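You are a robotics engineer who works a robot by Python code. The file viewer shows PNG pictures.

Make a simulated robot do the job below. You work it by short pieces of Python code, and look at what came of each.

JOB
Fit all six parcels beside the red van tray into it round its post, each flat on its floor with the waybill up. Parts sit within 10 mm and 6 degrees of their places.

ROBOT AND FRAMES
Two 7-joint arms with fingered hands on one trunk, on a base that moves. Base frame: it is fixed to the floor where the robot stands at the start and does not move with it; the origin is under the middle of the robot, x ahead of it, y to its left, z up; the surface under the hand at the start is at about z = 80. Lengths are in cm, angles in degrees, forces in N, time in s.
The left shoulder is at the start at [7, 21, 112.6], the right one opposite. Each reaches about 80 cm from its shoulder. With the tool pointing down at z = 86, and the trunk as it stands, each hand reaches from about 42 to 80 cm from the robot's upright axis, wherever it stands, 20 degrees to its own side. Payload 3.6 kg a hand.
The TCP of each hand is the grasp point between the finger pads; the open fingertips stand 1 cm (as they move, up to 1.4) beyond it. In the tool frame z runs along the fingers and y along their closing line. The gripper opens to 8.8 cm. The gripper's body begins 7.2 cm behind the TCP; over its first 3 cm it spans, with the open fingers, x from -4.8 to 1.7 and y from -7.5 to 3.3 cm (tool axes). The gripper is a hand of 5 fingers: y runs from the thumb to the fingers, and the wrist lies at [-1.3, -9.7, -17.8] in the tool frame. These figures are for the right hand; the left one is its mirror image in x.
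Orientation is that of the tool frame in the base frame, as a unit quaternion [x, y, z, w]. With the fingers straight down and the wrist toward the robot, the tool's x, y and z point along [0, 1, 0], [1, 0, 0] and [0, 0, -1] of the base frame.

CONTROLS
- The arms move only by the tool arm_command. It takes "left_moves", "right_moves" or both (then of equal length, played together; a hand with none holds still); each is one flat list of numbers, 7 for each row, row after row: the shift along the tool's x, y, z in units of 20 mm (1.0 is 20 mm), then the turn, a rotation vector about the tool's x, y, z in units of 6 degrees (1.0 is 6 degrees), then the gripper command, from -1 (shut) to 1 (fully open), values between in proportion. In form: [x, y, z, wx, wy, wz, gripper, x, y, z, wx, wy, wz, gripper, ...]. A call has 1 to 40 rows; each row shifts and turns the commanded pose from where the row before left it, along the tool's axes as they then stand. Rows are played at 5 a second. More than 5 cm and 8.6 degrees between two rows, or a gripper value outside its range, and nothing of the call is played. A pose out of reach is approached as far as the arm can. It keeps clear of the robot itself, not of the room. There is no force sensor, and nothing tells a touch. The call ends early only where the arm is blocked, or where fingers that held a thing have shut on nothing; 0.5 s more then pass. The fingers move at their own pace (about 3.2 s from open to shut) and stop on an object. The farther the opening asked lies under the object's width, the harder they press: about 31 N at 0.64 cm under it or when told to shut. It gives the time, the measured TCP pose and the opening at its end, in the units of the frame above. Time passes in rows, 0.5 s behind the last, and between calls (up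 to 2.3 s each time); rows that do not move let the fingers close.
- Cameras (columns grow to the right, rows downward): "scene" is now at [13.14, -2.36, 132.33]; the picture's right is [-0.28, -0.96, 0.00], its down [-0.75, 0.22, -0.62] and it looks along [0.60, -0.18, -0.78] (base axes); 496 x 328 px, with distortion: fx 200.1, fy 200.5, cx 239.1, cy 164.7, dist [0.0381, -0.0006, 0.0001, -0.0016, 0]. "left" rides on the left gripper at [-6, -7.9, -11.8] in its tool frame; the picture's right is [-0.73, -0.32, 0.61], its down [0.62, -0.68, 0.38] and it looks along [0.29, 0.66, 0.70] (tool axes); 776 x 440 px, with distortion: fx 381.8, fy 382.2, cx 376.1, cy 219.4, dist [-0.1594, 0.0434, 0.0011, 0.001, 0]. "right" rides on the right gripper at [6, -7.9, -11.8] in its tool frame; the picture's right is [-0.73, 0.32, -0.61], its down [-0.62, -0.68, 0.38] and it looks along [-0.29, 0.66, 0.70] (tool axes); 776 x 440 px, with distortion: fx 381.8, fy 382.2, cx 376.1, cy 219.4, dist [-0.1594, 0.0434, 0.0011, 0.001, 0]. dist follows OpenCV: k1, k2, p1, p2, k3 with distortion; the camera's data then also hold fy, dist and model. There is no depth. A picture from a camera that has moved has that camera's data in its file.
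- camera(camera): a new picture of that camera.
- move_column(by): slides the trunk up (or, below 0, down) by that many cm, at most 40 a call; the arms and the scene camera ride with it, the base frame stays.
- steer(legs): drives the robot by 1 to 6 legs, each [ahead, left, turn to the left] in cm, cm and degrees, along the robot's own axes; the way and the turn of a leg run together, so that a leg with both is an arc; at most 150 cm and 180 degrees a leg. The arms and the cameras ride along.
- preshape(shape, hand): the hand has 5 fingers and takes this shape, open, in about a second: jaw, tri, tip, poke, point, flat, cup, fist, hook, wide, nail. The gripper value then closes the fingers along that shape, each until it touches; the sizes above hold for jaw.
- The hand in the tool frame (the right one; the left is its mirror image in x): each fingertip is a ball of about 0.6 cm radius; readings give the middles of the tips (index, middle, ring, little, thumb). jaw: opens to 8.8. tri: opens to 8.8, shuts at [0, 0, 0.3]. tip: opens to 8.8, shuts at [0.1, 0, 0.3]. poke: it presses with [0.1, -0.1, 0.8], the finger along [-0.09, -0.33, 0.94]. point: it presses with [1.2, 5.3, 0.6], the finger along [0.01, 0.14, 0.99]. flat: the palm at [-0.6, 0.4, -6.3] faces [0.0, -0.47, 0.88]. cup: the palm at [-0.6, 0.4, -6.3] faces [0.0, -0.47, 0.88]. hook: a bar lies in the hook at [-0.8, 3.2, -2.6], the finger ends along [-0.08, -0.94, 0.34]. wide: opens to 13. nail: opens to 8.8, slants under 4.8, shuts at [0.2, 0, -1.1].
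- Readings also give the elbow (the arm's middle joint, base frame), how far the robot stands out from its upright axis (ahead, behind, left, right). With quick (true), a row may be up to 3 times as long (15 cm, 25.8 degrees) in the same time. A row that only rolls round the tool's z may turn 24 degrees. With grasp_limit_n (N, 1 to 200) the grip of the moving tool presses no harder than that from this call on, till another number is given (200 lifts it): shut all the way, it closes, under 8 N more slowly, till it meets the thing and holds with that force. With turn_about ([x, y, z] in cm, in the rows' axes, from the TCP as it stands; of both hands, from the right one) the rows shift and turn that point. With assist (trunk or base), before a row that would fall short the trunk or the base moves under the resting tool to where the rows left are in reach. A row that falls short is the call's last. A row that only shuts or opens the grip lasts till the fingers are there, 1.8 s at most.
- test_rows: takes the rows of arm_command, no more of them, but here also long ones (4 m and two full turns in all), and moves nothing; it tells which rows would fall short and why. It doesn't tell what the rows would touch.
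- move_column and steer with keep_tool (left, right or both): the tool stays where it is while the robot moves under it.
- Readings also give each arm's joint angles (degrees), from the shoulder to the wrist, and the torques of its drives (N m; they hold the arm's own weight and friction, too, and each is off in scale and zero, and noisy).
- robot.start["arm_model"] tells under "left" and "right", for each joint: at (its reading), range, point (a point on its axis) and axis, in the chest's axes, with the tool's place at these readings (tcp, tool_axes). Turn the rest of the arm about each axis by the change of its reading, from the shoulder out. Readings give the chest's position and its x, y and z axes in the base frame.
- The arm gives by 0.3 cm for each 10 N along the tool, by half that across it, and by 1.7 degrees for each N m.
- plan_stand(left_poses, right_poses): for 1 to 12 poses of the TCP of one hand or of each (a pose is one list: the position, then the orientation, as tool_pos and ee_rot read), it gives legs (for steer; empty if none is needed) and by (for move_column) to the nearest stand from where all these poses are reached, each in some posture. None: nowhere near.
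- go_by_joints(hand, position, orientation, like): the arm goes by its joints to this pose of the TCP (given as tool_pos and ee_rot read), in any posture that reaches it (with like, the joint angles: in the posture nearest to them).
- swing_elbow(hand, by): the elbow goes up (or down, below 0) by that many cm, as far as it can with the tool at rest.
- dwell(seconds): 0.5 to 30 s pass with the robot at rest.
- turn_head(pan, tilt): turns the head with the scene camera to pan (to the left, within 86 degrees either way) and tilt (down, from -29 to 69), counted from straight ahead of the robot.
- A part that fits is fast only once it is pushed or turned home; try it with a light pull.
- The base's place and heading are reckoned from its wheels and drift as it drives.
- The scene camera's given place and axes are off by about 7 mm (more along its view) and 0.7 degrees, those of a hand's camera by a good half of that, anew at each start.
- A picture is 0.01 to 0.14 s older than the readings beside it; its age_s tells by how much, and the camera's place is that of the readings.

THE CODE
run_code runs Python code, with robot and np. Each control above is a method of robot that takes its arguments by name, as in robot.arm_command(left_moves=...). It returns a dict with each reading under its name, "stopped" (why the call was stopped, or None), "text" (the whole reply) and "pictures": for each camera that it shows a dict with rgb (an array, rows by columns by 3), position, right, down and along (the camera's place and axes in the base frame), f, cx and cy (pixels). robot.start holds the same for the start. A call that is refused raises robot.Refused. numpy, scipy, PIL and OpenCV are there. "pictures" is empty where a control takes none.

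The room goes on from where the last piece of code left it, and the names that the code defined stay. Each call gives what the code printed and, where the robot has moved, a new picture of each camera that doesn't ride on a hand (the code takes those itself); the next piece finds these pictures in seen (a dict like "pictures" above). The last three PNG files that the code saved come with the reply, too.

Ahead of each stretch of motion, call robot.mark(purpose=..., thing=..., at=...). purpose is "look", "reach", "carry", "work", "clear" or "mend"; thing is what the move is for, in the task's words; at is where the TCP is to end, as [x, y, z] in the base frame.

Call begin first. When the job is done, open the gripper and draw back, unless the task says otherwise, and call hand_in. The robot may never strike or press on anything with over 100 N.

Request:
begin()

```text
The code runs in /workdir/runs/start0.
t: 0.0
left_tool_pos: [53.22, 12.9, 109.03]
left_ee_rot: [0.708, 0.706, -0.001, 0.0]
left_width: 8.75
left_shape: jaw
left_fingertips: [[-0.58, 4.9, 0.23], [0.88, 5.0, 0.27], [2.3, 5.0, -0.05], [3.61, 4.79, -1.63], [0.01, -4.96, 0.11]]
left_joint angles: [115.6, 42.5, -94.8, 108.7, 77.8, -80.9, 67.5]
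left_joint torques: [12.86, -1.51, 6.62, -1.33, -0.56, 0.07, -0.03]
left_elbow: [29.4, 39.78, 122.74]
right_tool_pos: [47.47, -27.7, 113.4]
right_ee_rot: [0.707, 0.707, 0.0, 0.0]
right_width: 8.76
right_shape: jaw
right_fingertips: [[0.52, 4.84, 0.18], [-0.79, 5.06, 0.35], [-2.3, 5.01, 0.0], [-3.62, 4.76, -1.57], [0.03, -5.0, 0.14]]
right_joint angles: [-8.7, 128.3, 25.9, 116.1, 104.7, -56.3, 44.9]
right_joint torques: [6.8, 6.87, 5.18, -3.47, -0.3, 0.38, -0.01]
right_elbow: [12.69, -44.27, 131.64]
trunk travel left (down, up): [-66.1, 27.9]
robot x, y, heading: [-0.02, -0.09, -0.3]
stands out: [59.6, 26.7, 46.0, 52.3]
chest position: [0.17, -0.04, 112.46]
chest axes: [[1.0, 0.0, -0.0024], [0.0, 1.0, 0.0004], [0.0024, -0.0004, 1.0]]
head pan, tilt: [-16.4, 51.2]
at 0 s; pictures: scene
```

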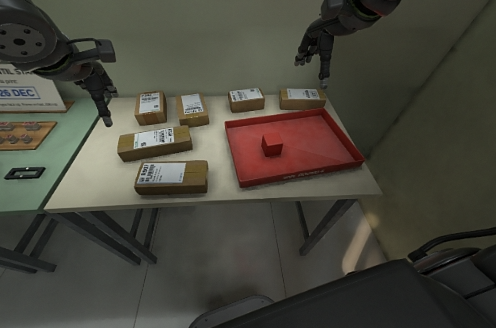

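```python
import numpy as np, cv2
from PIL import Image
print(robot.start.keys())
print(robot.start['arm_model'])
P={}
for c in ['scene','left','right']:
    r=robot.camera(camera=c)
    P[c]=r['pictures'][c]
    print({k:v for k,v in P[c].items() if k!='rgb'})
im=Image.fromarray(P['scene']['rgb'])
im.crop((80,60,400,220)).resize((1600,800),Image.BICUBIC).save('s.png')
Image.fromarray(P['left']['rgb']).save('l.png')
Image.fromarray(P['right']['rgb']).save('r.png')
```

```text
dict_keys(['stopped', 'text', 't', 'left_tool_pos', 'left_ee_rot', 'left_width', 'left_shape', 'left_fingertips', 'left_joint angles', 'left_joint torques', 'left_elbow', 'right_tool_pos', 'right_ee_rot', 'right_width', 'right_shape', 'right_fingertips', 'right_joint angles', 'right_joint torques', 'right_elbow', 'trunk travel left (down, up)', 'robot x, y, heading', 'stands out', 'chest position', 'chest axes', 'head pan, tilt', 'pictures', 'arm_model'])
{'left': {'at': [115.58, 42.49, -94.81, 108.68, 77.8, -80.92, 67.53], 'range': [[-66.0, 170.0], [-23.0, 147.0], [-147.0, 147.0], [2.0, 144.0], [-164.0, 164.0], [-81.0, 81.0], [-172.0, 172.0]], 'point': [[6.73, 14.28, 0.02], [6.73, 21.08, 0.02], [12.84, 27.29, 2.96], [28.98, 39.66, 10.46], [35.1, 32.34, 12.51], [42.94, 14.27, 14.55], [46.27, 14.27, 10.17]], 'axis': [[0.0, -1.0, 0.0004], [-0.434, 0.0004, 0.9009], [-0.6644, -0.6756, -0.3198], [0.3814, 0.0614, -0.9223], [-0.396, 0.9124, -0.103], [-0.7358, -0.3825, -0.5588], [-0.6049, 0.0003, 0.7963]], 'slides': [False, False, False, False, False, False, False], 'tcp': [52.7, 13.0, -3.2], 'tool_axes': [[0.0, 1.0, -0.0004], [1.0, 0.0, 0.0039], [0.0039, -0.0004, -1.0]]}, 'right': {'at': [-8.66, 128.29, 25.88, 116.07, 104.67, -56.35, 44.9], 'range': [[-66.0, 170.0], [-23.0, 147.0], [-147.0, 147.0], [2.0,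 144.0], [-164.0, 164.0], [-81.0, 81.0], [-172.0, 172.0]], 'point': [[6.73, -14.19, 0.04], [6.73, -20.98, 0.04], [7.57, -28.2, 5.68], [12.28, -44.26, 19.45], [21.22, -40.49, 20.52], [37.15, -28.85, 18.84], [40.48, -28.85, 14.46]], 'axis': [[0.0, -1.0, 0.0004], [-0.9889, 0.0001, 0.1483], [0.0919, -0.7846, 0.6132], [-0.327, 0.5578, 0.7628], [0.8045, 0.5879, -0.0851], [0.5625, -0.708, 0.427], [0.6046, 0.0, -0.7965]], 'slides': [False, False, False, False, False, False, False], 'tcp': [46.91, -27.59, 1.09], 'tool_axes': [[-0.0004, 1.0, -0.0003], [1.0, 0.0004, 0.0035], [0.0035, -0.0003, -1.0]]}}
{'position': array([ 13.14,  -2.36, 132.33]), 'right': array([-2.829e-01, -9.591e-01,  3.000e-04]), 'down': array([-0.7492,  0.2208, -0.6244]), 'along': array([ 0.5988, -0.1769, -0.7811]), 'f': 200.1, 'cx': 239.1, 'cy': 164.7, 'fy': 200.5, 'dist': array([ 0.0381, -0.0006,  0.0001, -0.0016,  0.    ]), 'model': 'radial', 'age_s': 0.046}
{'position': array([ 45.44,   7.01, 120.91]), 'right': array([-0.3243, -0.7254, -0.6071]), 'down': array([-0.6822,  0.6239, -0.3811]), 'along': array([ 0.6553,  0.2907, -0.6972]), 'f': 381.8, 'cx': 376.1, 'cy': 219.4, 'fy': 382.2, 'dist': array([-0.1594,  0.0434,  0.0011,  0.001 ,  0.    ]), 'model': 'radial', 'age_s': 0.021}
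{'position': array([ 39.62, -21.67, 125.21]), 'right': array([ 0.324 , -0.7264,  0.6061]), 'down': array([-0.6821, -0.6233, -0.3824]), 'along': array([ 0.6556, -0.2895, -0.6973]), 'f': 381.8, 'cx': 376.1, 'cy': 219.4, 'fy': 382.2, 'dist': array([-0.1594,  0.0434,  0.0011,  0.001 ,  0.    ]), 'model': 'radial', 'age_s': 0.046}
at 0 s; pictures: s.png, l.png, r.png
```

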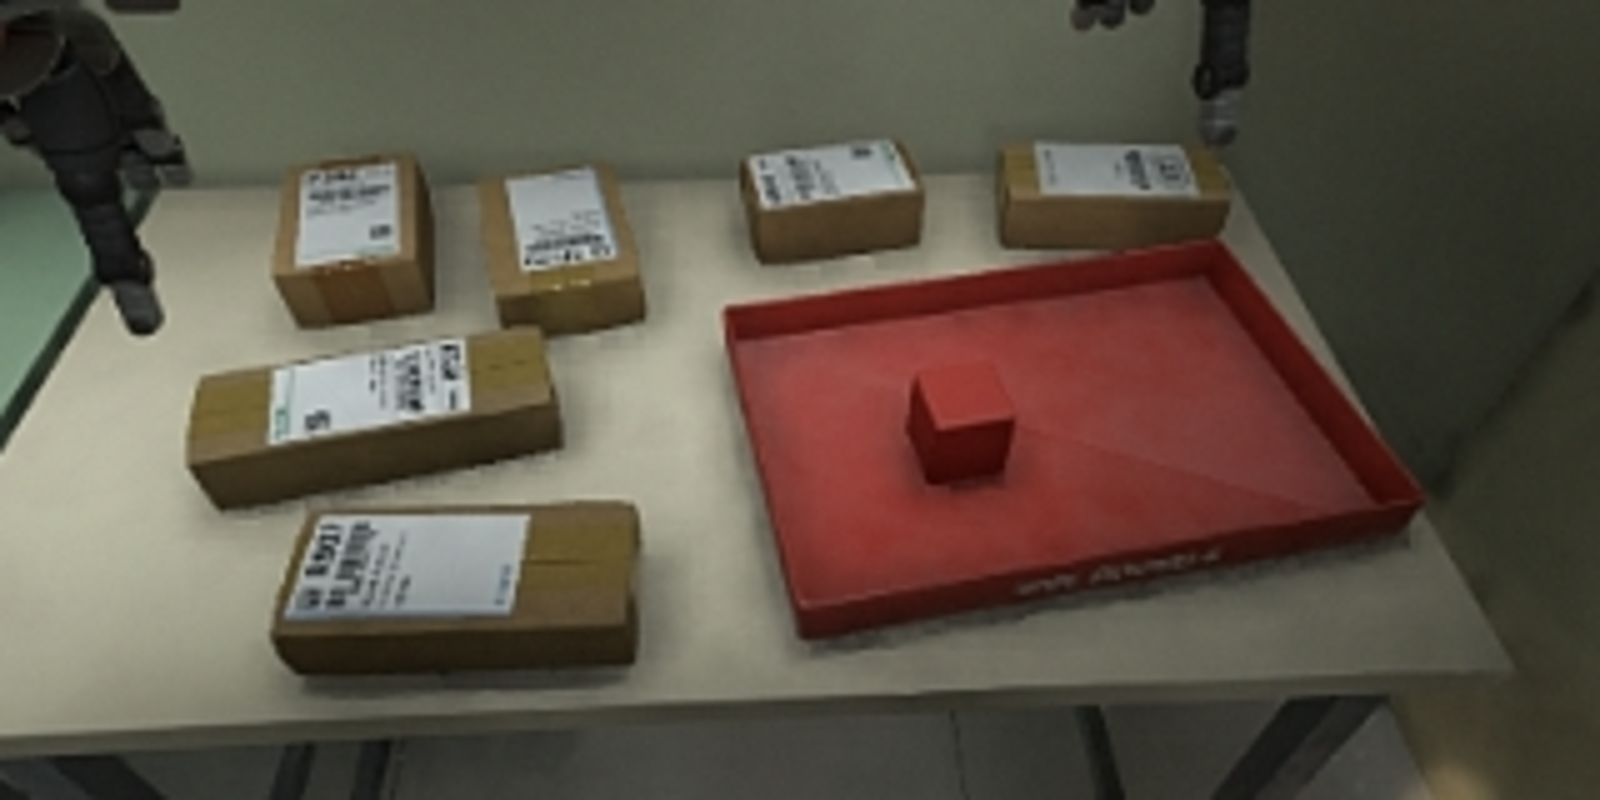

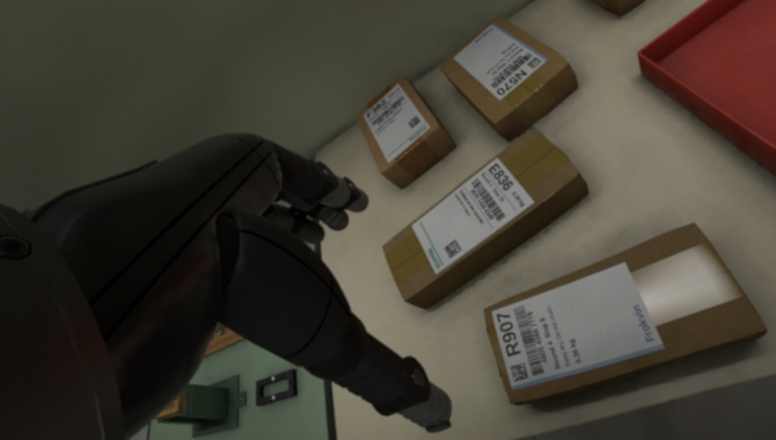

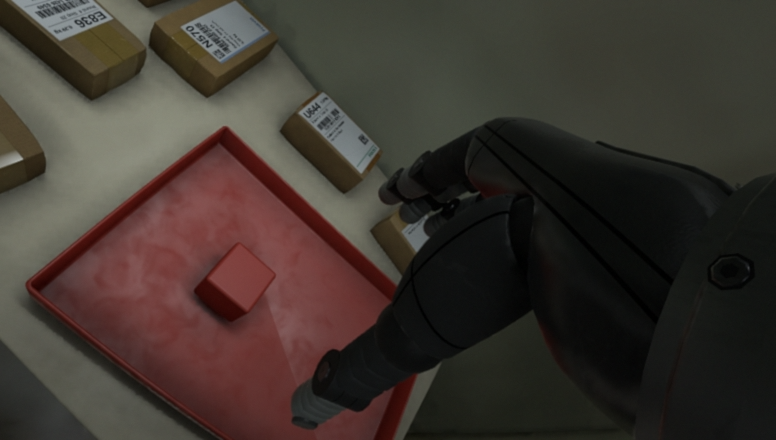

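```python
import pickle
P0=P
def Kof(p): return np.array([[p['f'],0,p['cx']],[0,p.get('fy',p['f']),p['cy']],[0,0,1.]])
def Rof(p):
    R=np.array([p['right'],p['down'],p['along']],float)
    u,s,vt=np.linalg.svd(R); return u@vt
def ray(p,uv):
    n=cv2.undistortPointsIter(np.array([[uv]],float),Kof(p),np.array(p['dist'],float),None,None,(3,100,1e-9))[0,0]
    d=Rof(p).T@np.array([n[0],n[1],1]); return d/np.linalg.norm(d)
def onz(p,uv,z):
    d=ray(p,uv); o=np.array(p['position'],float); return o+d*(z-o[2])/d[2]
def proj(p,X):
    X=np.atleast_2d(np.array(X,float)); Xc=(X-p['position'])@Rof(p).T
    uv,_=cv2.projectPoints(Xc,np.zeros(3),np.zeros(3),Kof(p),np.array(p['dist'],float)); return uv[:,0]
def tri(obs):
    A=np.zeros((3,3));b=np.zeros(3)
    for p,uv in obs:
        d=ray(p,uv);M=np.eye(3)-np.outer(d,d);A+=M;b+=M@p['position']
    X=np.linalg.solve(A,b)
    return X,[np.round(proj(p,X)[0]-uv,1) for p,uv in obs]
from PIL import ImageDraw
def zoom(p,box,s,name,gain=1.0,lines=None,step=None,gamma=1.0):
    rgb=p['rgb'] if isinstance(p,dict) else p
    x0,y0,x1,y1=box
    a=np.clip((rgb[y0:y1,x0:x1]/255.*gain),0,1)**gamma*255
    im=Image.fromarray(a.astype(np.uint8)).resize(((x1-x0)*s,(y1-y0)*s),Image.BICUBIC)
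    d=ImageDraw.Draw(im)
    step=step or (10 if s>=5 else 20)
    for x in range((x0//step+1)*step,x1,step):
        X=(x-x0+.5)*s; d.line([(X,0),(X,8)],fill=(255,255,0)); d.text((X+2,8),str(x),fill=(255,255,0))
        for y in range((y0//step+1)*step,y1,step):
            Y=(y-y0+.5)*s; d.ellipse([X-1,Y-1,X+1,Y+1],fill=(0,255,255))
    for y in range((y0//step+1)*step,y1,step):
        Y=(y-y0+.5)*s; d.line([(0,Y),(8,Y)],fill=(255,255,0)); d.text((10,Y-5),str(y),fill=(255,255,0))
    if lines:
        for L,col in lines:
            L=np.array(L,float)
            pts=np.concatenate([np.linspace(L[i],L[i+1],8) for i in range(len(L)-1)])
            uv=proj(p,pts)
            d.line([((u-x0+.5)*s,(v-y0+.5)*s) for u,v in uv],fill=col,width=1)
    im.save(name)
zoom(P0['scene'],(105,80,225,205),10,'a.png',1.3)
zoom(P0['scene'],(215,78,375,198),10,'b.png',1.3)
zoom(P0['left'],(340,0,776,440),3,'c.png',1.8)
```

```text
at 0 s; pictures: a.png, b.png, c.png
```

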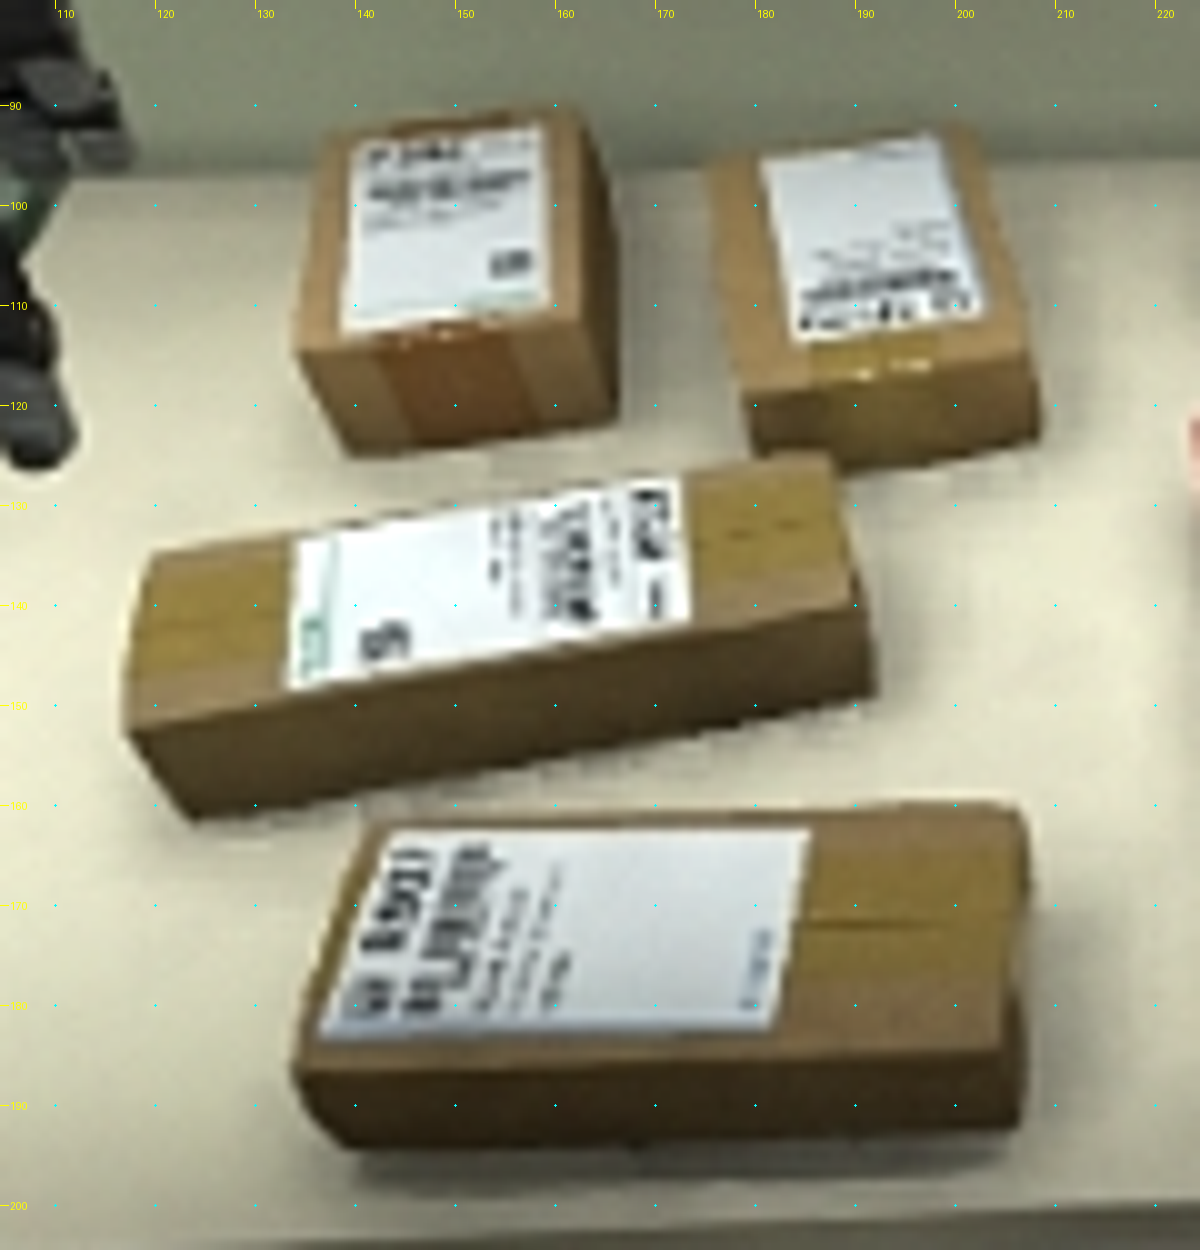

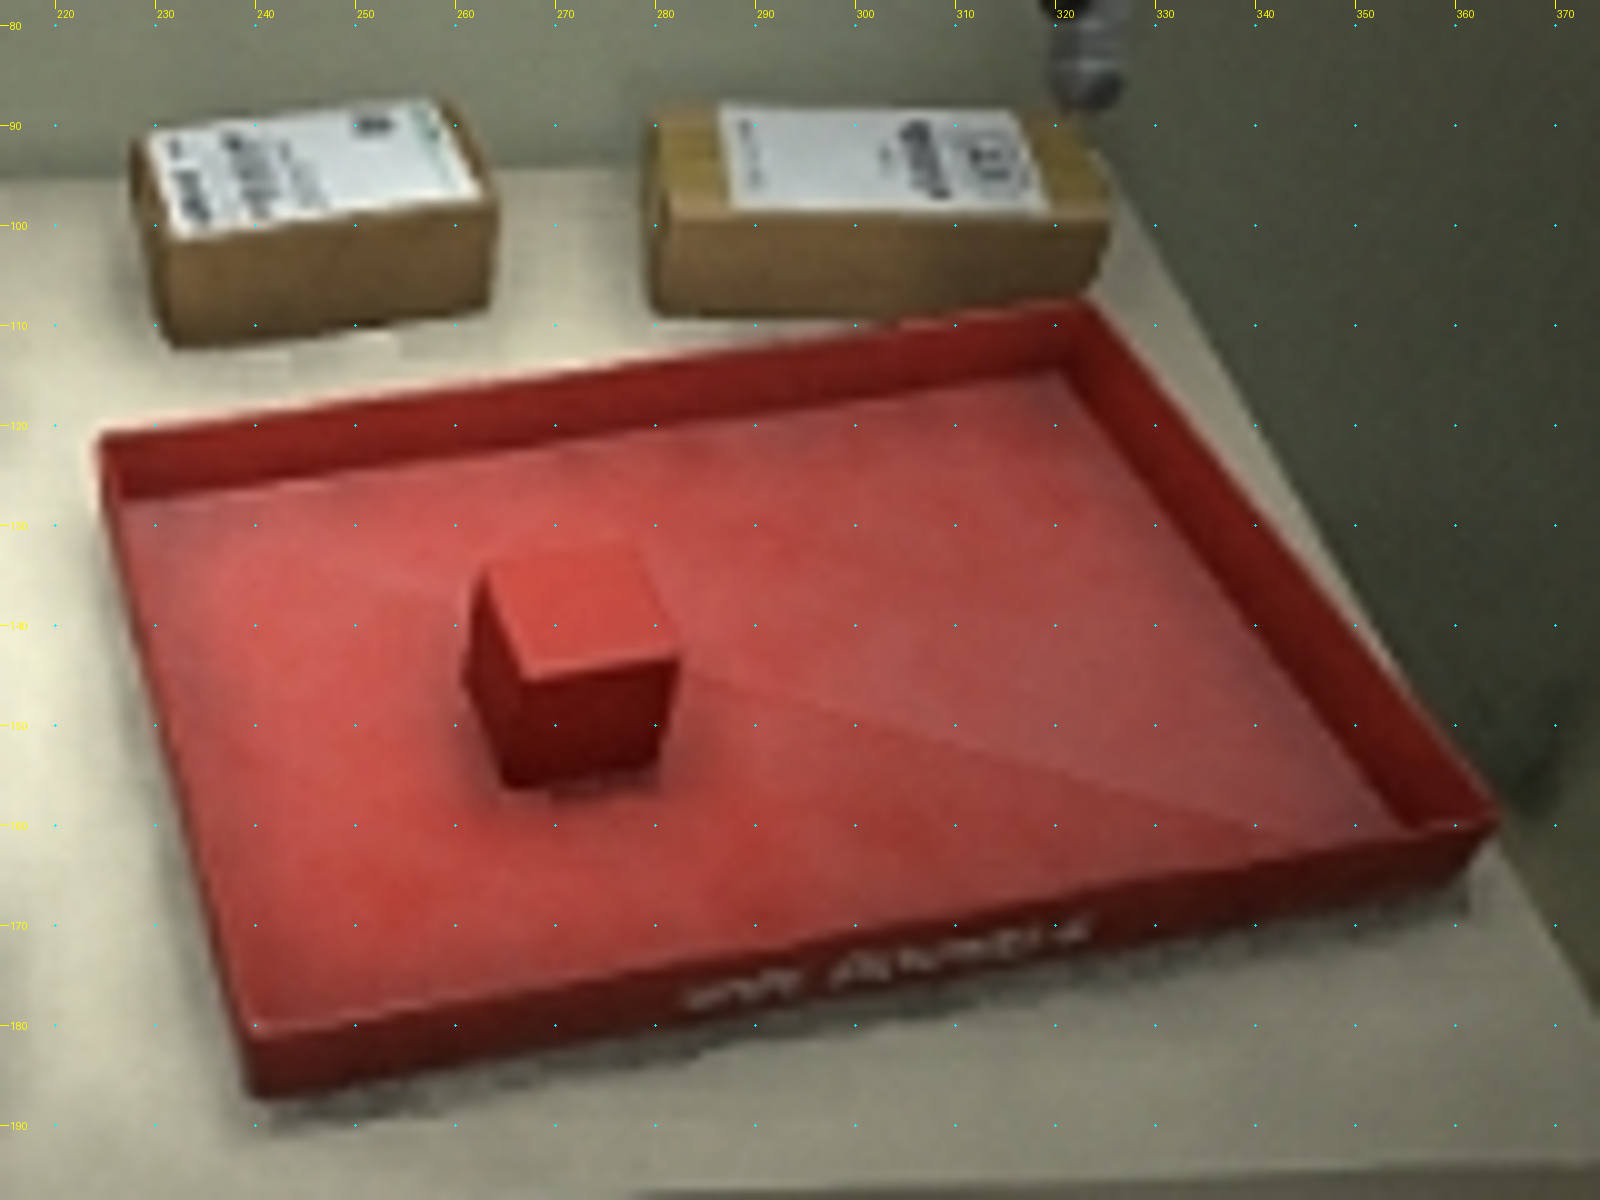

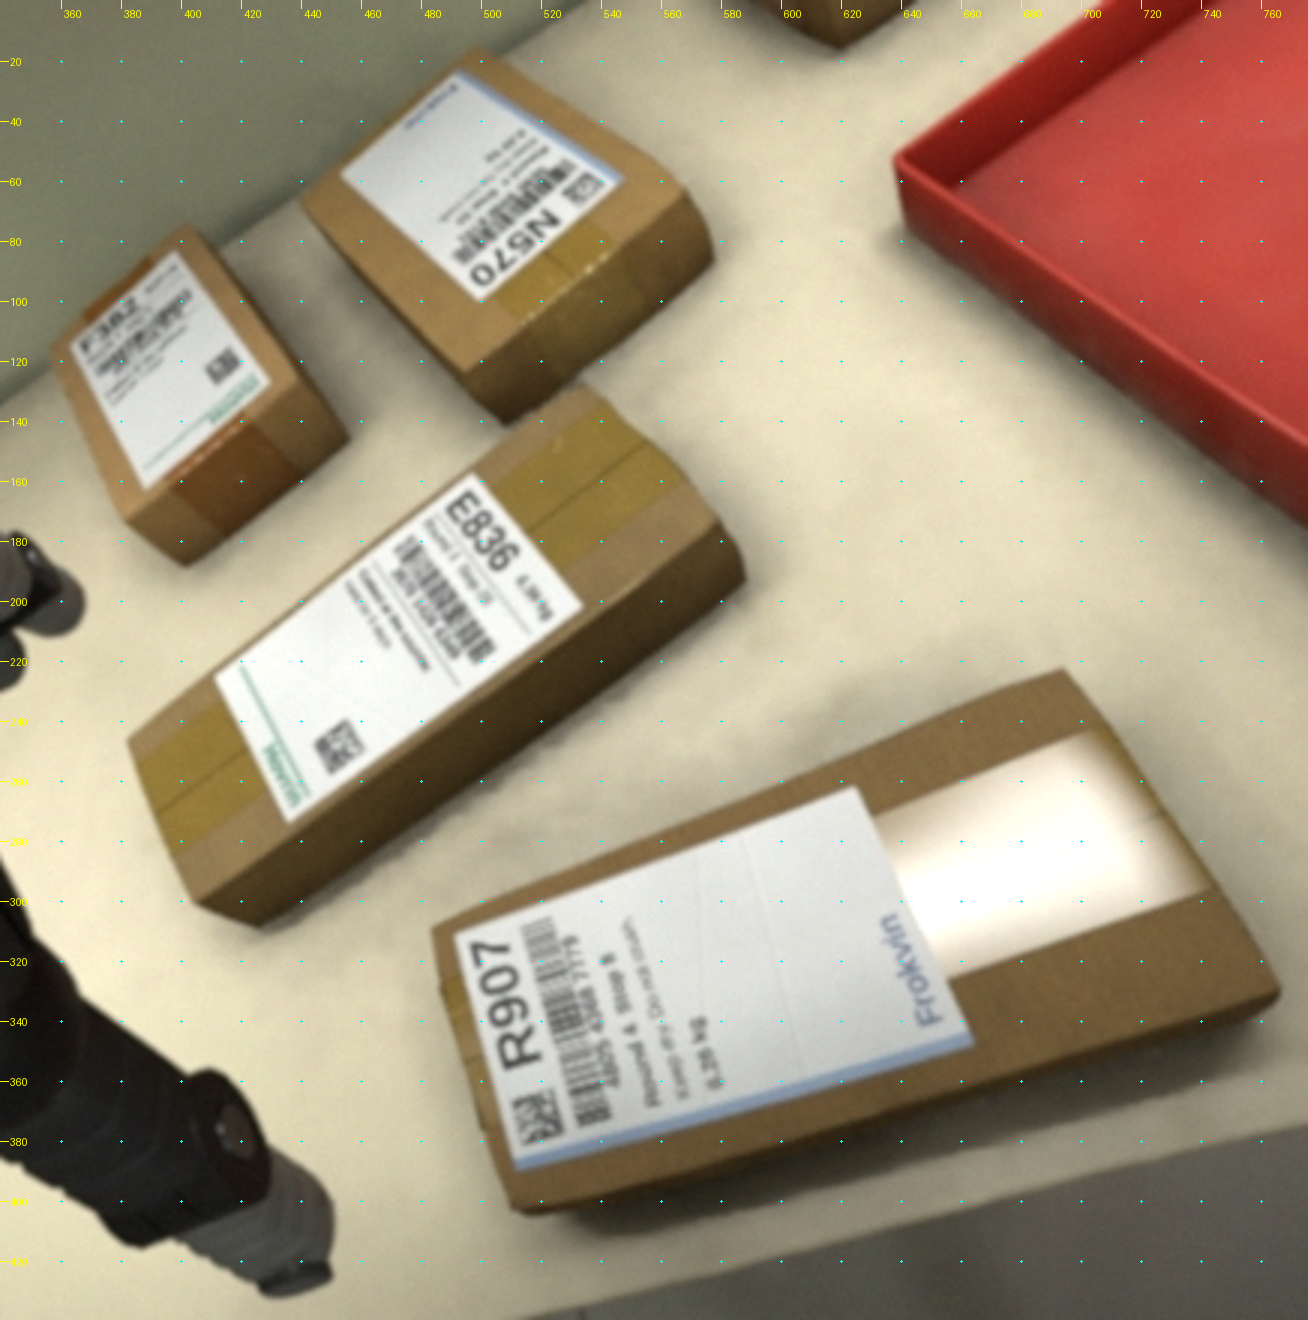

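```python
zoom(P0['right'],(0,0,300,200),5,'a.png',1.8)
zoom(P0['right'],(180,80,460,330),5,'b.png',1.8)
zoom(P0['right'],(0,220,440,440),4,'c.png',1.8)
```

```text
at 0 s; pictures: a.png, b.png, c.png
```

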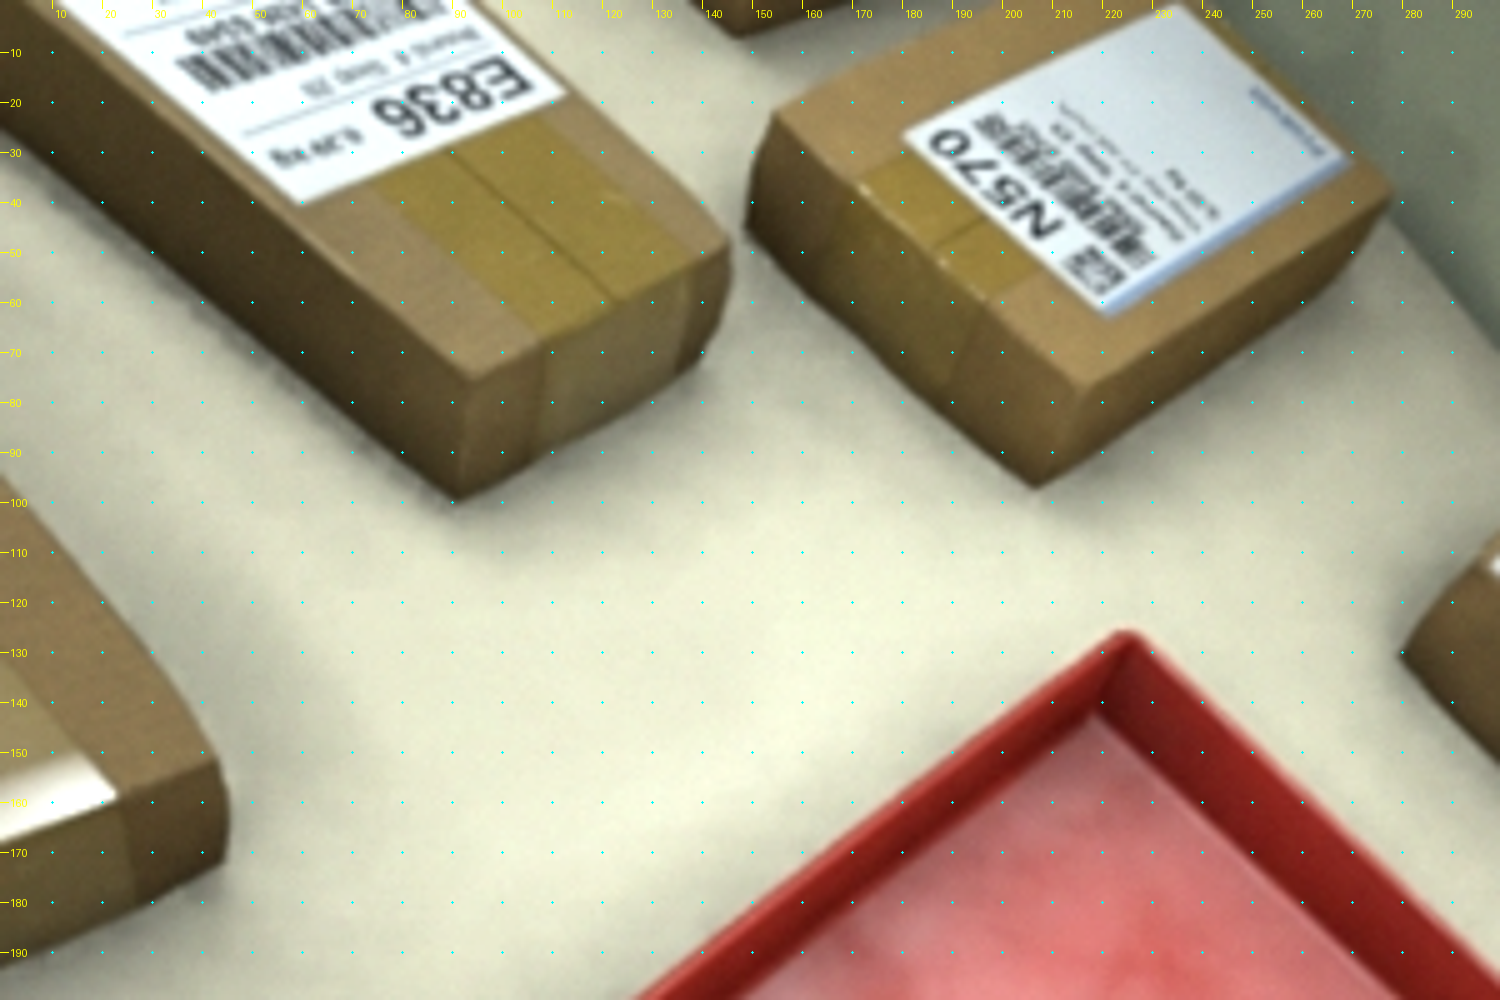

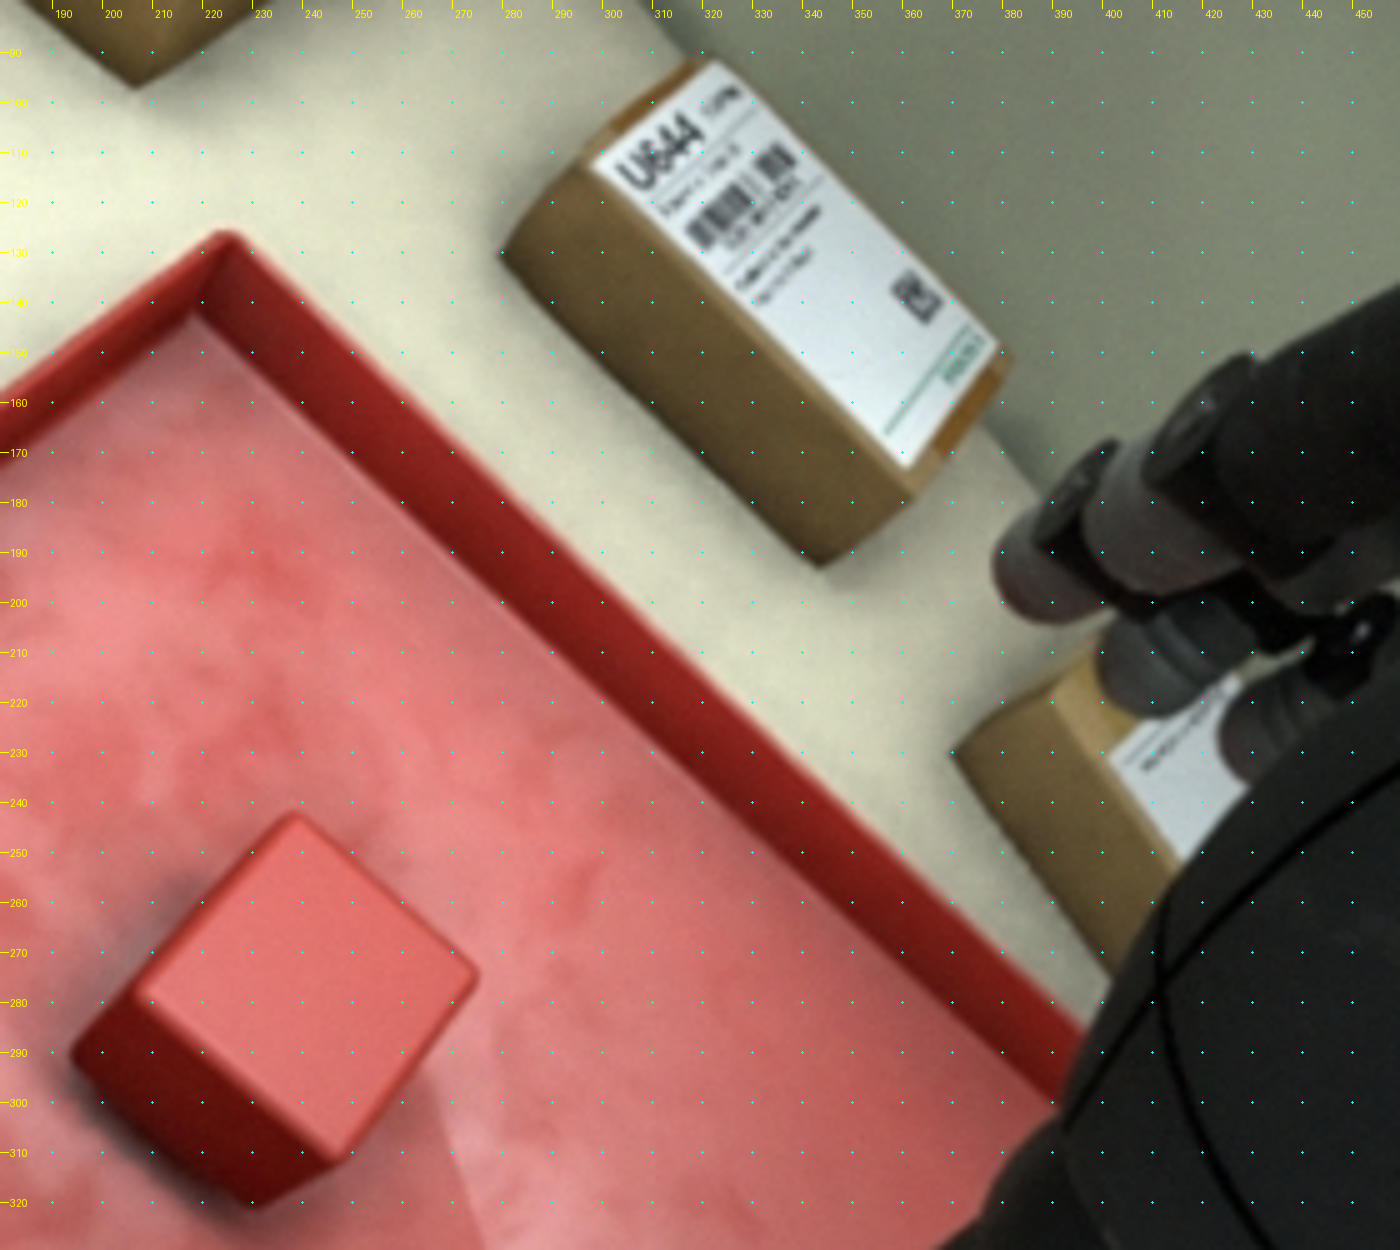

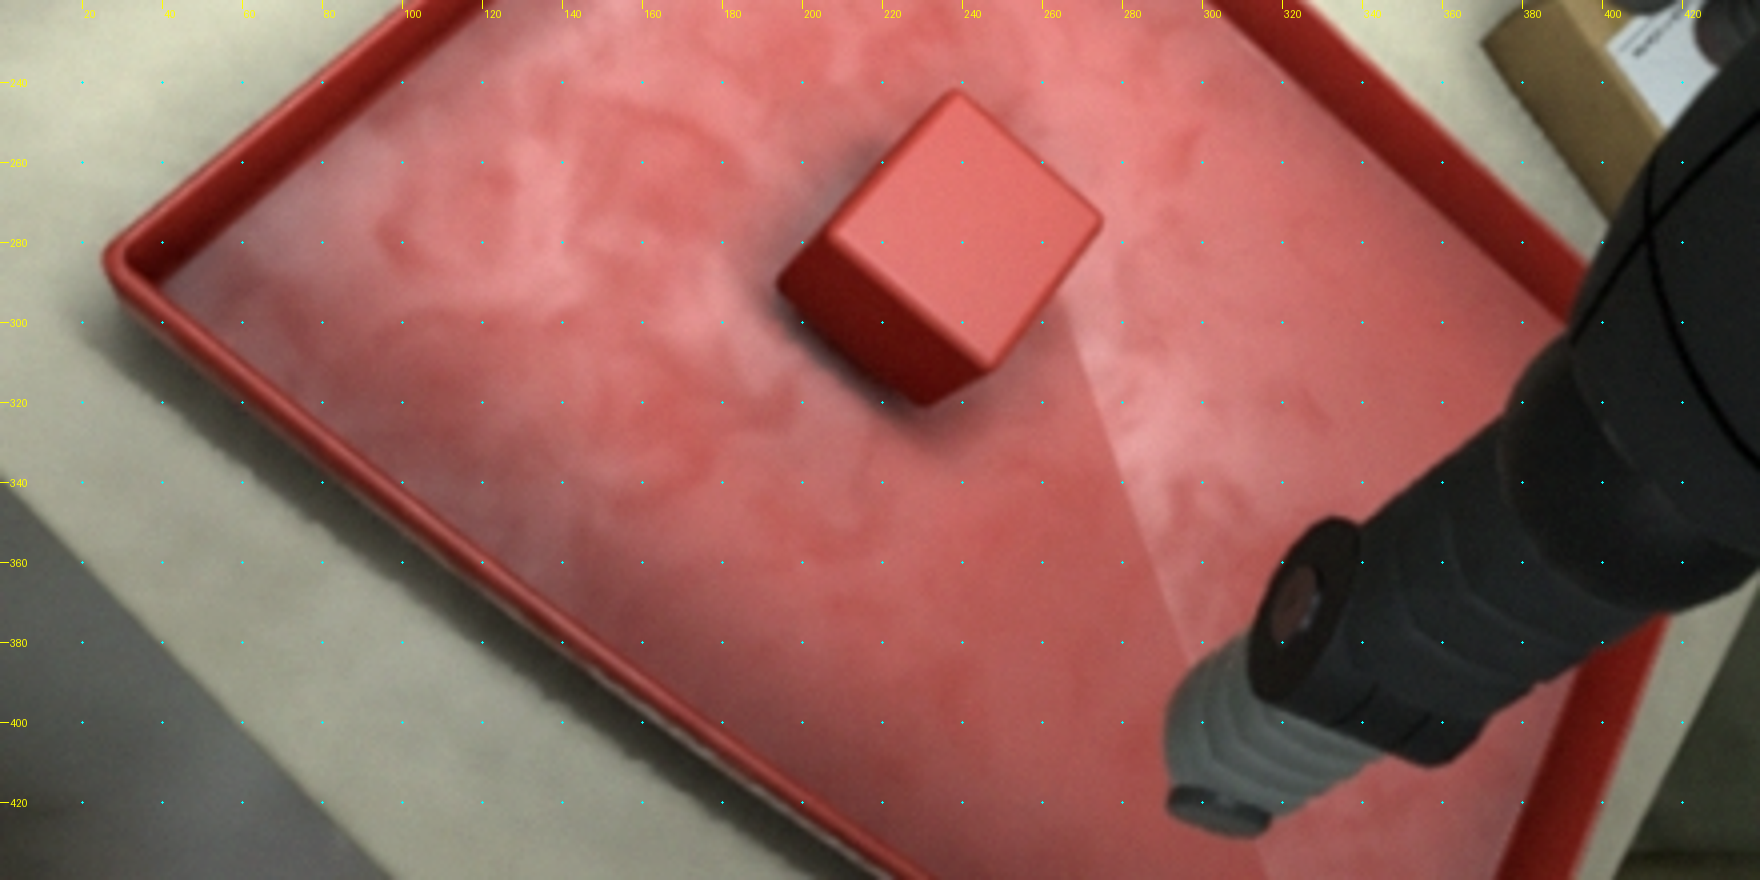

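```python
from scipy.optimize import least_squares
from scipy.spatial.transform import Rotation as Rot
OBS=[]  # (picture key, object, corner, uv, sigma)
PIC={'s0':('scene',P0['scene']),'l0':('left',P0['left']),'r0':('right',P0['right'])}
def add(pk,z,obj,**kw):
    x0,y0,s=z
    for k,(X,Y) in kw.items():
        sg=(0.35 if k[0]=='L' else 0.7)*(1 if PIC[pk][0]=='scene' else 1.6)
        OBS.append((pk,obj,k,np.array([X/s+x0-.5,Y/s+y0-.5]),sg))
z=(105,80,10)
add('s0',z,'F',tFL=(322,135),tFR=(577,103),tNR=(585,316),tNL=(295,350),bNL=(343,457),bNR=(620,422),LFL=(355,143),LFR=(543,124),LNR=(550,308),LNL=(341,333))
add('s0',z,'N',tFL=(705,158),tFR=(970,122),tNR=(1035,345),tNL=(742,395),bNR=(1043,438),LFL=(760,160),LFR=(938,136),LNR=(987,314),LNL=(795,343))
add('s0',z,'E',tFL=(150,553),tFR=(832,452),tNR=(853,602),tNL=(122,730),bNL=(193,824),bNR=(879,693),LFL=(297,541),LFR=(682,476),LNR=(692,620),LNL=(286,690))
add('s0',z,'R',tFL=(368,818),tFR=(1022,802),tNR=(1005,1050),tNL=(290,1072),bNL=(345,1150),bNR=(1020,1130),LFL=(388,831),LFR=(812,827),LNR=(775,1028),LNL=(317,1038))
z=(215,78,10)
add('s0',z,'U',tFL=(130,138),tFR=(452,97),tNR=(500,200),tNL=(160,243),bNL=(168,350),bNR=(488,310),LFL=(145,135),LFR=(432,99),LNR=(483,196),LNL=(177,238))
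add('s0',z,'S',tFL=(648,103),tFR=(1065,112),tNR=(1118,216),tNL=(672,214),bNL=(655,316),LFL=(718,104),LFR=(1015,111),LNR=(1053,213),LNL=(733,209))
add('s0',z,'T',tFL=(97,433),tFR=(1085,293),tNR=(1502,822),tNL=(245,1038),bNL=(250,1100),bNR=(1458,880),iFR=(1063,370))
add('s0',z,'P',tFL=(483,560),tFR=(632,538),tNR=(681,655),tNL=(523,682),fNL=(505,790),fNR=(655,765))
z=(340,0,3)
add('l0',z,'F',tFL=(48,350),tFR=(188,224),tNR=(298,385),tNL=(125,517),bNL=(186,567),bNR=(351,438),LFL=(70,347),LFR=(175,251),LNR=(270,384),LNL=(144,490))
add('l0',z,'N',tFL=(298,200),tFR=(476,45),tNR=(685,190),tNL=(463,372),bNL=(505,425),bNR=(715,260),LFL=(340,174),LFR=(461,69),LNR=(626,178),LNL=(480,301))
add('l0',z,'E',tFL=(126,740),tFR=(585,381),tNR=(722,517),tNL=(196,902),bNL=(258,929),bNR=(747,578),LFL=(214,679),LFR=(472,473),LNR=(583,605),LNL=(289,824))
add('l0',z,'R',tFL=(431,928),tFR=(1063,668),tNR=(1282,990),tNL=(513,1210),LFL=(454,935),LFR=(856,786),LNR=(975,1043),LNL=(517,1172))
add('l0',z,'U',bNL=(838,50)); add('l0',z,'T',tFL=(892,157),bFL=(908,228))
z=(0,0,5)
add('r0',z,'E',tFR=(730,240),tNR=(472,378),bNR=(458,503),bFR=(700,365),LFR=(567,93),LNR=(300,206))
add('r0',z,'N',tNL=(775,112),tNR=(1085,385),tFR=(1394,190),bNL=(744,228),bNR=(1036,490),LNL=(902,133),LNR=(1110,319),LFR=(1350,160))
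add('r0',z,'R',tFR=(218,757),bFR=(225,862)); add('r0',z,'F',bNR=(738,40)); add('r0',z,'T',tFL=(1126,625),iFL=(1093,712))
z=(180,80,5)
add('r0',z,'U',tNL=(580,160),tFL=(700,52),tFR=(1015,355),tNR=(912,497),bNL=(498,258),bNR=(820,570),LNL=(591,163),LFL=(714,60),LFR=(1000,343),LNR=(906,467))
add('r0',z,'S',bNL=(950,755),tNL=(1050,700),LNL=(1108,762))
add('r0',z,'P',tFL=(295,810),tFR=(482,975),tNR=(337,1165),tNL=(132,990),fNL=(70,1055),fNR=(253,1210))
add('r0',(0,220,4),'T',tNL=(100,260))
names=['F','N','E','R','U','S','T','P']
def corr(p,c):
    q=dict(p);R=Rof(p)
    q['position']=np.array(p['position'])+R.T@c[:3]
    R2=Rot.from_rotvec(np.radians(c[3:6])).as_matrix()@R
    q['right'],q['down'],q['along']=R2;return q
def loc(b,d,l,z):
    a=np.radians(b[2]);return np.array([b[0]+d*np.cos(a)-l*np.sin(a),b[1]+d*np.sin(a)+l*np.cos(a),z])
def bundle(OBS,B0=None):
    labs=sorted({(o,k) for _,o,k,_,_ in OBS if k[0]=='L'})
    def unpack(x):
        C={c:x[6*i:6*i+6] for i,c in enumerate(['scene','left','right'])}
        zt,fl,wt=x[18:21]
        B={n:x[21+6*i:27+6*i] for i,n in enumerate(names)}
        o=21+6*len(names)
        L={k:x[o+2*i:o+2*i+2] for i,k in enumerate(labs)}
        return C,zt,fl,wt,B,L
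    def res(x):
        C,zt,fl,wt,B,L=unpack(x);r=[]
        Q={k:corr(p,C[c]) for k,(c,p) in PIC.items()}
        pts={k:[] for k in Q}
        for i,(pk,o,k,uv,sg) in enumerate(OBS):
            b=B[o];sd=1 if k[1]=='F' else -1; sl=1 if k[2]=='L' else -1
            if k[0]=='L': X=loc(b,*L[(o,k)],zt+b[5])
            elif k[0]=='i': X=loc(b,sd*(b[3]/2-wt),sl*(b[4]/2-wt),zt+fl)
            else: X=loc(b,sd*b[3]/2,sl*b[4]/2,zt+{'t':b[5],'b':0,'f':fl}[k[0]])
            pts[pk].append((i,X))
        rr=np.zeros((len(OBS),2))
        for pk,v in pts.items():
            if not v: continue
            uv=proj(Q[pk],[a[1] for a in v])
            for (i,_),u in zip(v,uv): rr[i]=(u-OBS[i][3])/OBS[i][4]
        r=[rr.ravel(),C['scene']/[.5,.5,.8,.5,.5,.5],C['left']/.28,C['right']/.28,[(zt-80)/1.5,(fl-.4)/.2,(wt-.5)/.2]]
        return np.concatenate(r)
    x0=[0]*18+[80,.4,.5]
    for n in names:
        t=[onz(P0['scene'],uv,85) for pk,o,k,uv,_ in OBS if pk=='s0' and o==n and k[0]=='t']
        c=np.mean(t,0); x0+=[c[0],c[1],-10,8,10,5]
    x0+=[0,0]*len(labs)
    s=least_squares(res,x0,loss='soft_l1')
    return unpack(s.x),s
(C,zt,fl,wt,B,L),s=bundle(OBS)
np.set_printoptions(precision=2,suppress=True,linewidth=150)
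print(C,zt,fl,wt)
sd=np.sqrt(np.diag(np.linalg.inv(s.jac.T@s.jac)))
for i,n in enumerate(names): print(n,B[n],sd[21+6*i:27+6*i])
print(sd[18:21],np.sqrt(np.mean(s.fun**2)))
for o,r in zip(OBS,s.fun[:2*len(OBS)].reshape(-1,2)):
    if np.abs(r).max()>1.8: print(o[:3],r)
```

```text
{'scene': array([-0.56, -0.59, -1.64, -0.05, -0.28, -0.06]), 'left': array([ 0.03,  0.09, -0.1 ,  0.31,  0.07,  0.03]), 'right': array([-0.01,  0.1 ,  0.27,  0.2 , -0.08,  0.04])} 80.59796883094296 0.4581079070816369 0.435986202627872
F [91.44 12.65 -3.36 14.9  10.27  5.06] [0.84 0.43 0.52 0.4  0.2  0.19]
N [85.95 -3.16 -1.65 15.96 11.11  4.57] [0.72 0.3  0.41 0.31 0.19 0.12]
E [69.82 11.49 -1.65  8.08 23.07  4.78] [0.5  0.38 0.34 0.16 0.36 0.12]
R [ 53.17   7.22 -14.27   9.2   20.     4.43] [0.31 0.31 0.33 0.16 0.3  0.17]
U [ 85.54 -26.62  -4.61   7.92  14.15   5.25] [0.75 0.41 0.78 0.34 0.26 0.19]
S [ 79.78 -50.23 -17.15   8.34  18.32   4.88] [0.76 0.74 1.32 0.59 0.43 0.26]
T [ 57.3  -33.36  -4.59  28.3   41.34   3.73] [0.37 0.46 0.3  0.43 0.64 0.19]
P [ 56.85 -26.82  -5.37   5.51   5.46   5.98] [0.37 0.37 0.77 0.15 0.12 0.27]
[0.66 0.17 0.13] 0.48077356833533497
('l0', 'F', 'tNR') [ 0.12 -1.99]
at 0 s; pictures: none, as the robot has not moved
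```

```python
S0=corr(P0['scene'],C['scene'])
for n,uv in dict(nearL=(45,208),nearR=(382,194),farR=(324,94),farL=(111,97.5)).items(): print(n,onz(S0,uv,zt))
for n,uv in dict(legL=(140,264),legL2=(157,262),legR=(301,254),wallfloor=(385,255),wallfloor2=(368,160),basefront=(250,296),basel=(195,320)).items(): print(n,onz(S0,uv,0),onz(S0,uv,25))
zoom(P0['scene'],(0,0,496,328),3,'a.png',1.5,gamma=.7)
AM=robot.start['arm_model']
def fk(h,q):
    m=AM[h];R=np.eye(3);t=np.zeros(3);pts=[];axs=[]
    for i in range(7):
        a=np.array(m['axis'][i]);a=a/np.linalg.norm(a);p=np.array(m['point'][i])
        pts.append(R@p+t);axs.append(R@a)
        th=np.radians(q[i]-m['at'][i]);Kx=np.array([[0,-a[2],a[1]],[a[2],0,-a[0]],[-a[1],a[0],0]])
        Ri=np.eye(3)+np.sin(th)*Kx+(1-np.cos(th))*Kx@Kx
        t=R@(p-Ri@p)+t;R=R@Ri
    return R@np.array(m['tcp'])+t,R@np.array(m['tool_axes']).T,np.array(pts),np.array(axs)
R0=np.array([[0,1,0],[1,0,0],[0,0,-1.]]).T
def Rz(a): return Rot.from_euler('z',a,degrees=True).as_matrix()
def Rtool(yaw,tx=0,ty=0): return Rz(yaw)@R0@Rot.from_rotvec(np.radians([tx,ty,0])).as_matrix()
def pose(p,yaw): return list(map(float,p))+list(map(float,Rot.from_matrix(Rtool(yaw)).as_quat()))
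T=B['T']
slots=dict(F=(-6,14.7),N=(7.75,12),R=(-8.7,-1.1),E=(9.3,-8.25),U=(.6,-3.8),S=(-4.3,-15.8))
for n in slots: print(n,loc(T,*slots[n],85))
pk=dict(F=90,N=90,R=0,E=0,U=0,S=0);pl=dict(F=90,N=0,R=0,E=0,U=0,S=90)
for n in slots:
    for h,sg in (('right',1),('left',-1)):
        ps=[pose([*B[n][:2],84.5],B[n][2]+sg*pk[n]),pose(loc(T,*slots[n],85),T[2]+sg*pl[n])]
        r=robot.plan_stand(**{h+'_poses':ps}); print(n,h,r['text'][:250])
```

```text
nearL [54.23 42.65 80.6 ]
nearR [ 30.55 -52.31  80.6 ]
farR [ 83.09 -64.69  80.6 ]
farL [107.35  30.27  80.6 ]
legL [58.85 46.52  0.  ] [50.25 37.53 25.  ]
legL2 [56.93 36.81  0.  ] [48.69 29.63 25.  ]
legR [ 35.64 -49.66   0.  ] [ 31.37 -40.7   25.  ]
wallfloor [ 20.99 -99.32   0.  ] [ 19.46 -81.1   25.  ]
wallfloor2 [  88.72 -141.39    0.  ] [  74.54 -115.31   25.  ]
basefront [ 24.09 -11.96   0.  ] [ 21.98 -10.04  25.  ]
basel [22.75 18.74  0.  ] [20.89 14.94 25.  ]
F [ 52.5  -18.23  85.  ]
N [ 65.99 -22.02  85.  ]
R [ 48.54 -33.76  85.  ]
E [ 65.92 -42.33  85.  ]
U [ 57.6 -37.2  85. ]
S [ 51.75 -48.77  85.  ]
F right legs: [[45.0, 7.5, 0.0]]
by: 10.0
F left legs: [[37.5, 15.0, 0.0], [0.0, 0.0, -15.0]]
by: 0.0
N right legs: [[37.5, 7.5, 0.0]]
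by: 10.0
N left legs: [[37.5, -15.0, 0.0]]
by: 0.0
R right legs: []
by: 0.0
R left legs: [[7.5, -15.0, 0.0]]
by: 0.0
E right legs: [[15.0, 7.5, 0.0]]
by: 0.0
E left legs: [[22.5, -22.5, 0.0]]
by: 0.0
U right legs: [[22.5, 0.0, 0.0]]
by: 0.0
U left legs: [[22.5, -22.5, 0.0], [0.0, 0.0, -15.0]]
by: 0.0
S right legs: [[22.5, -7.5, 0.0]]
by: 0.0
S left legs: [[15.0, -22.5, 0.0], [0.0, 0.0, -60.0]]
by: 0.0
at 0 s; pictures: scene, a.png
```

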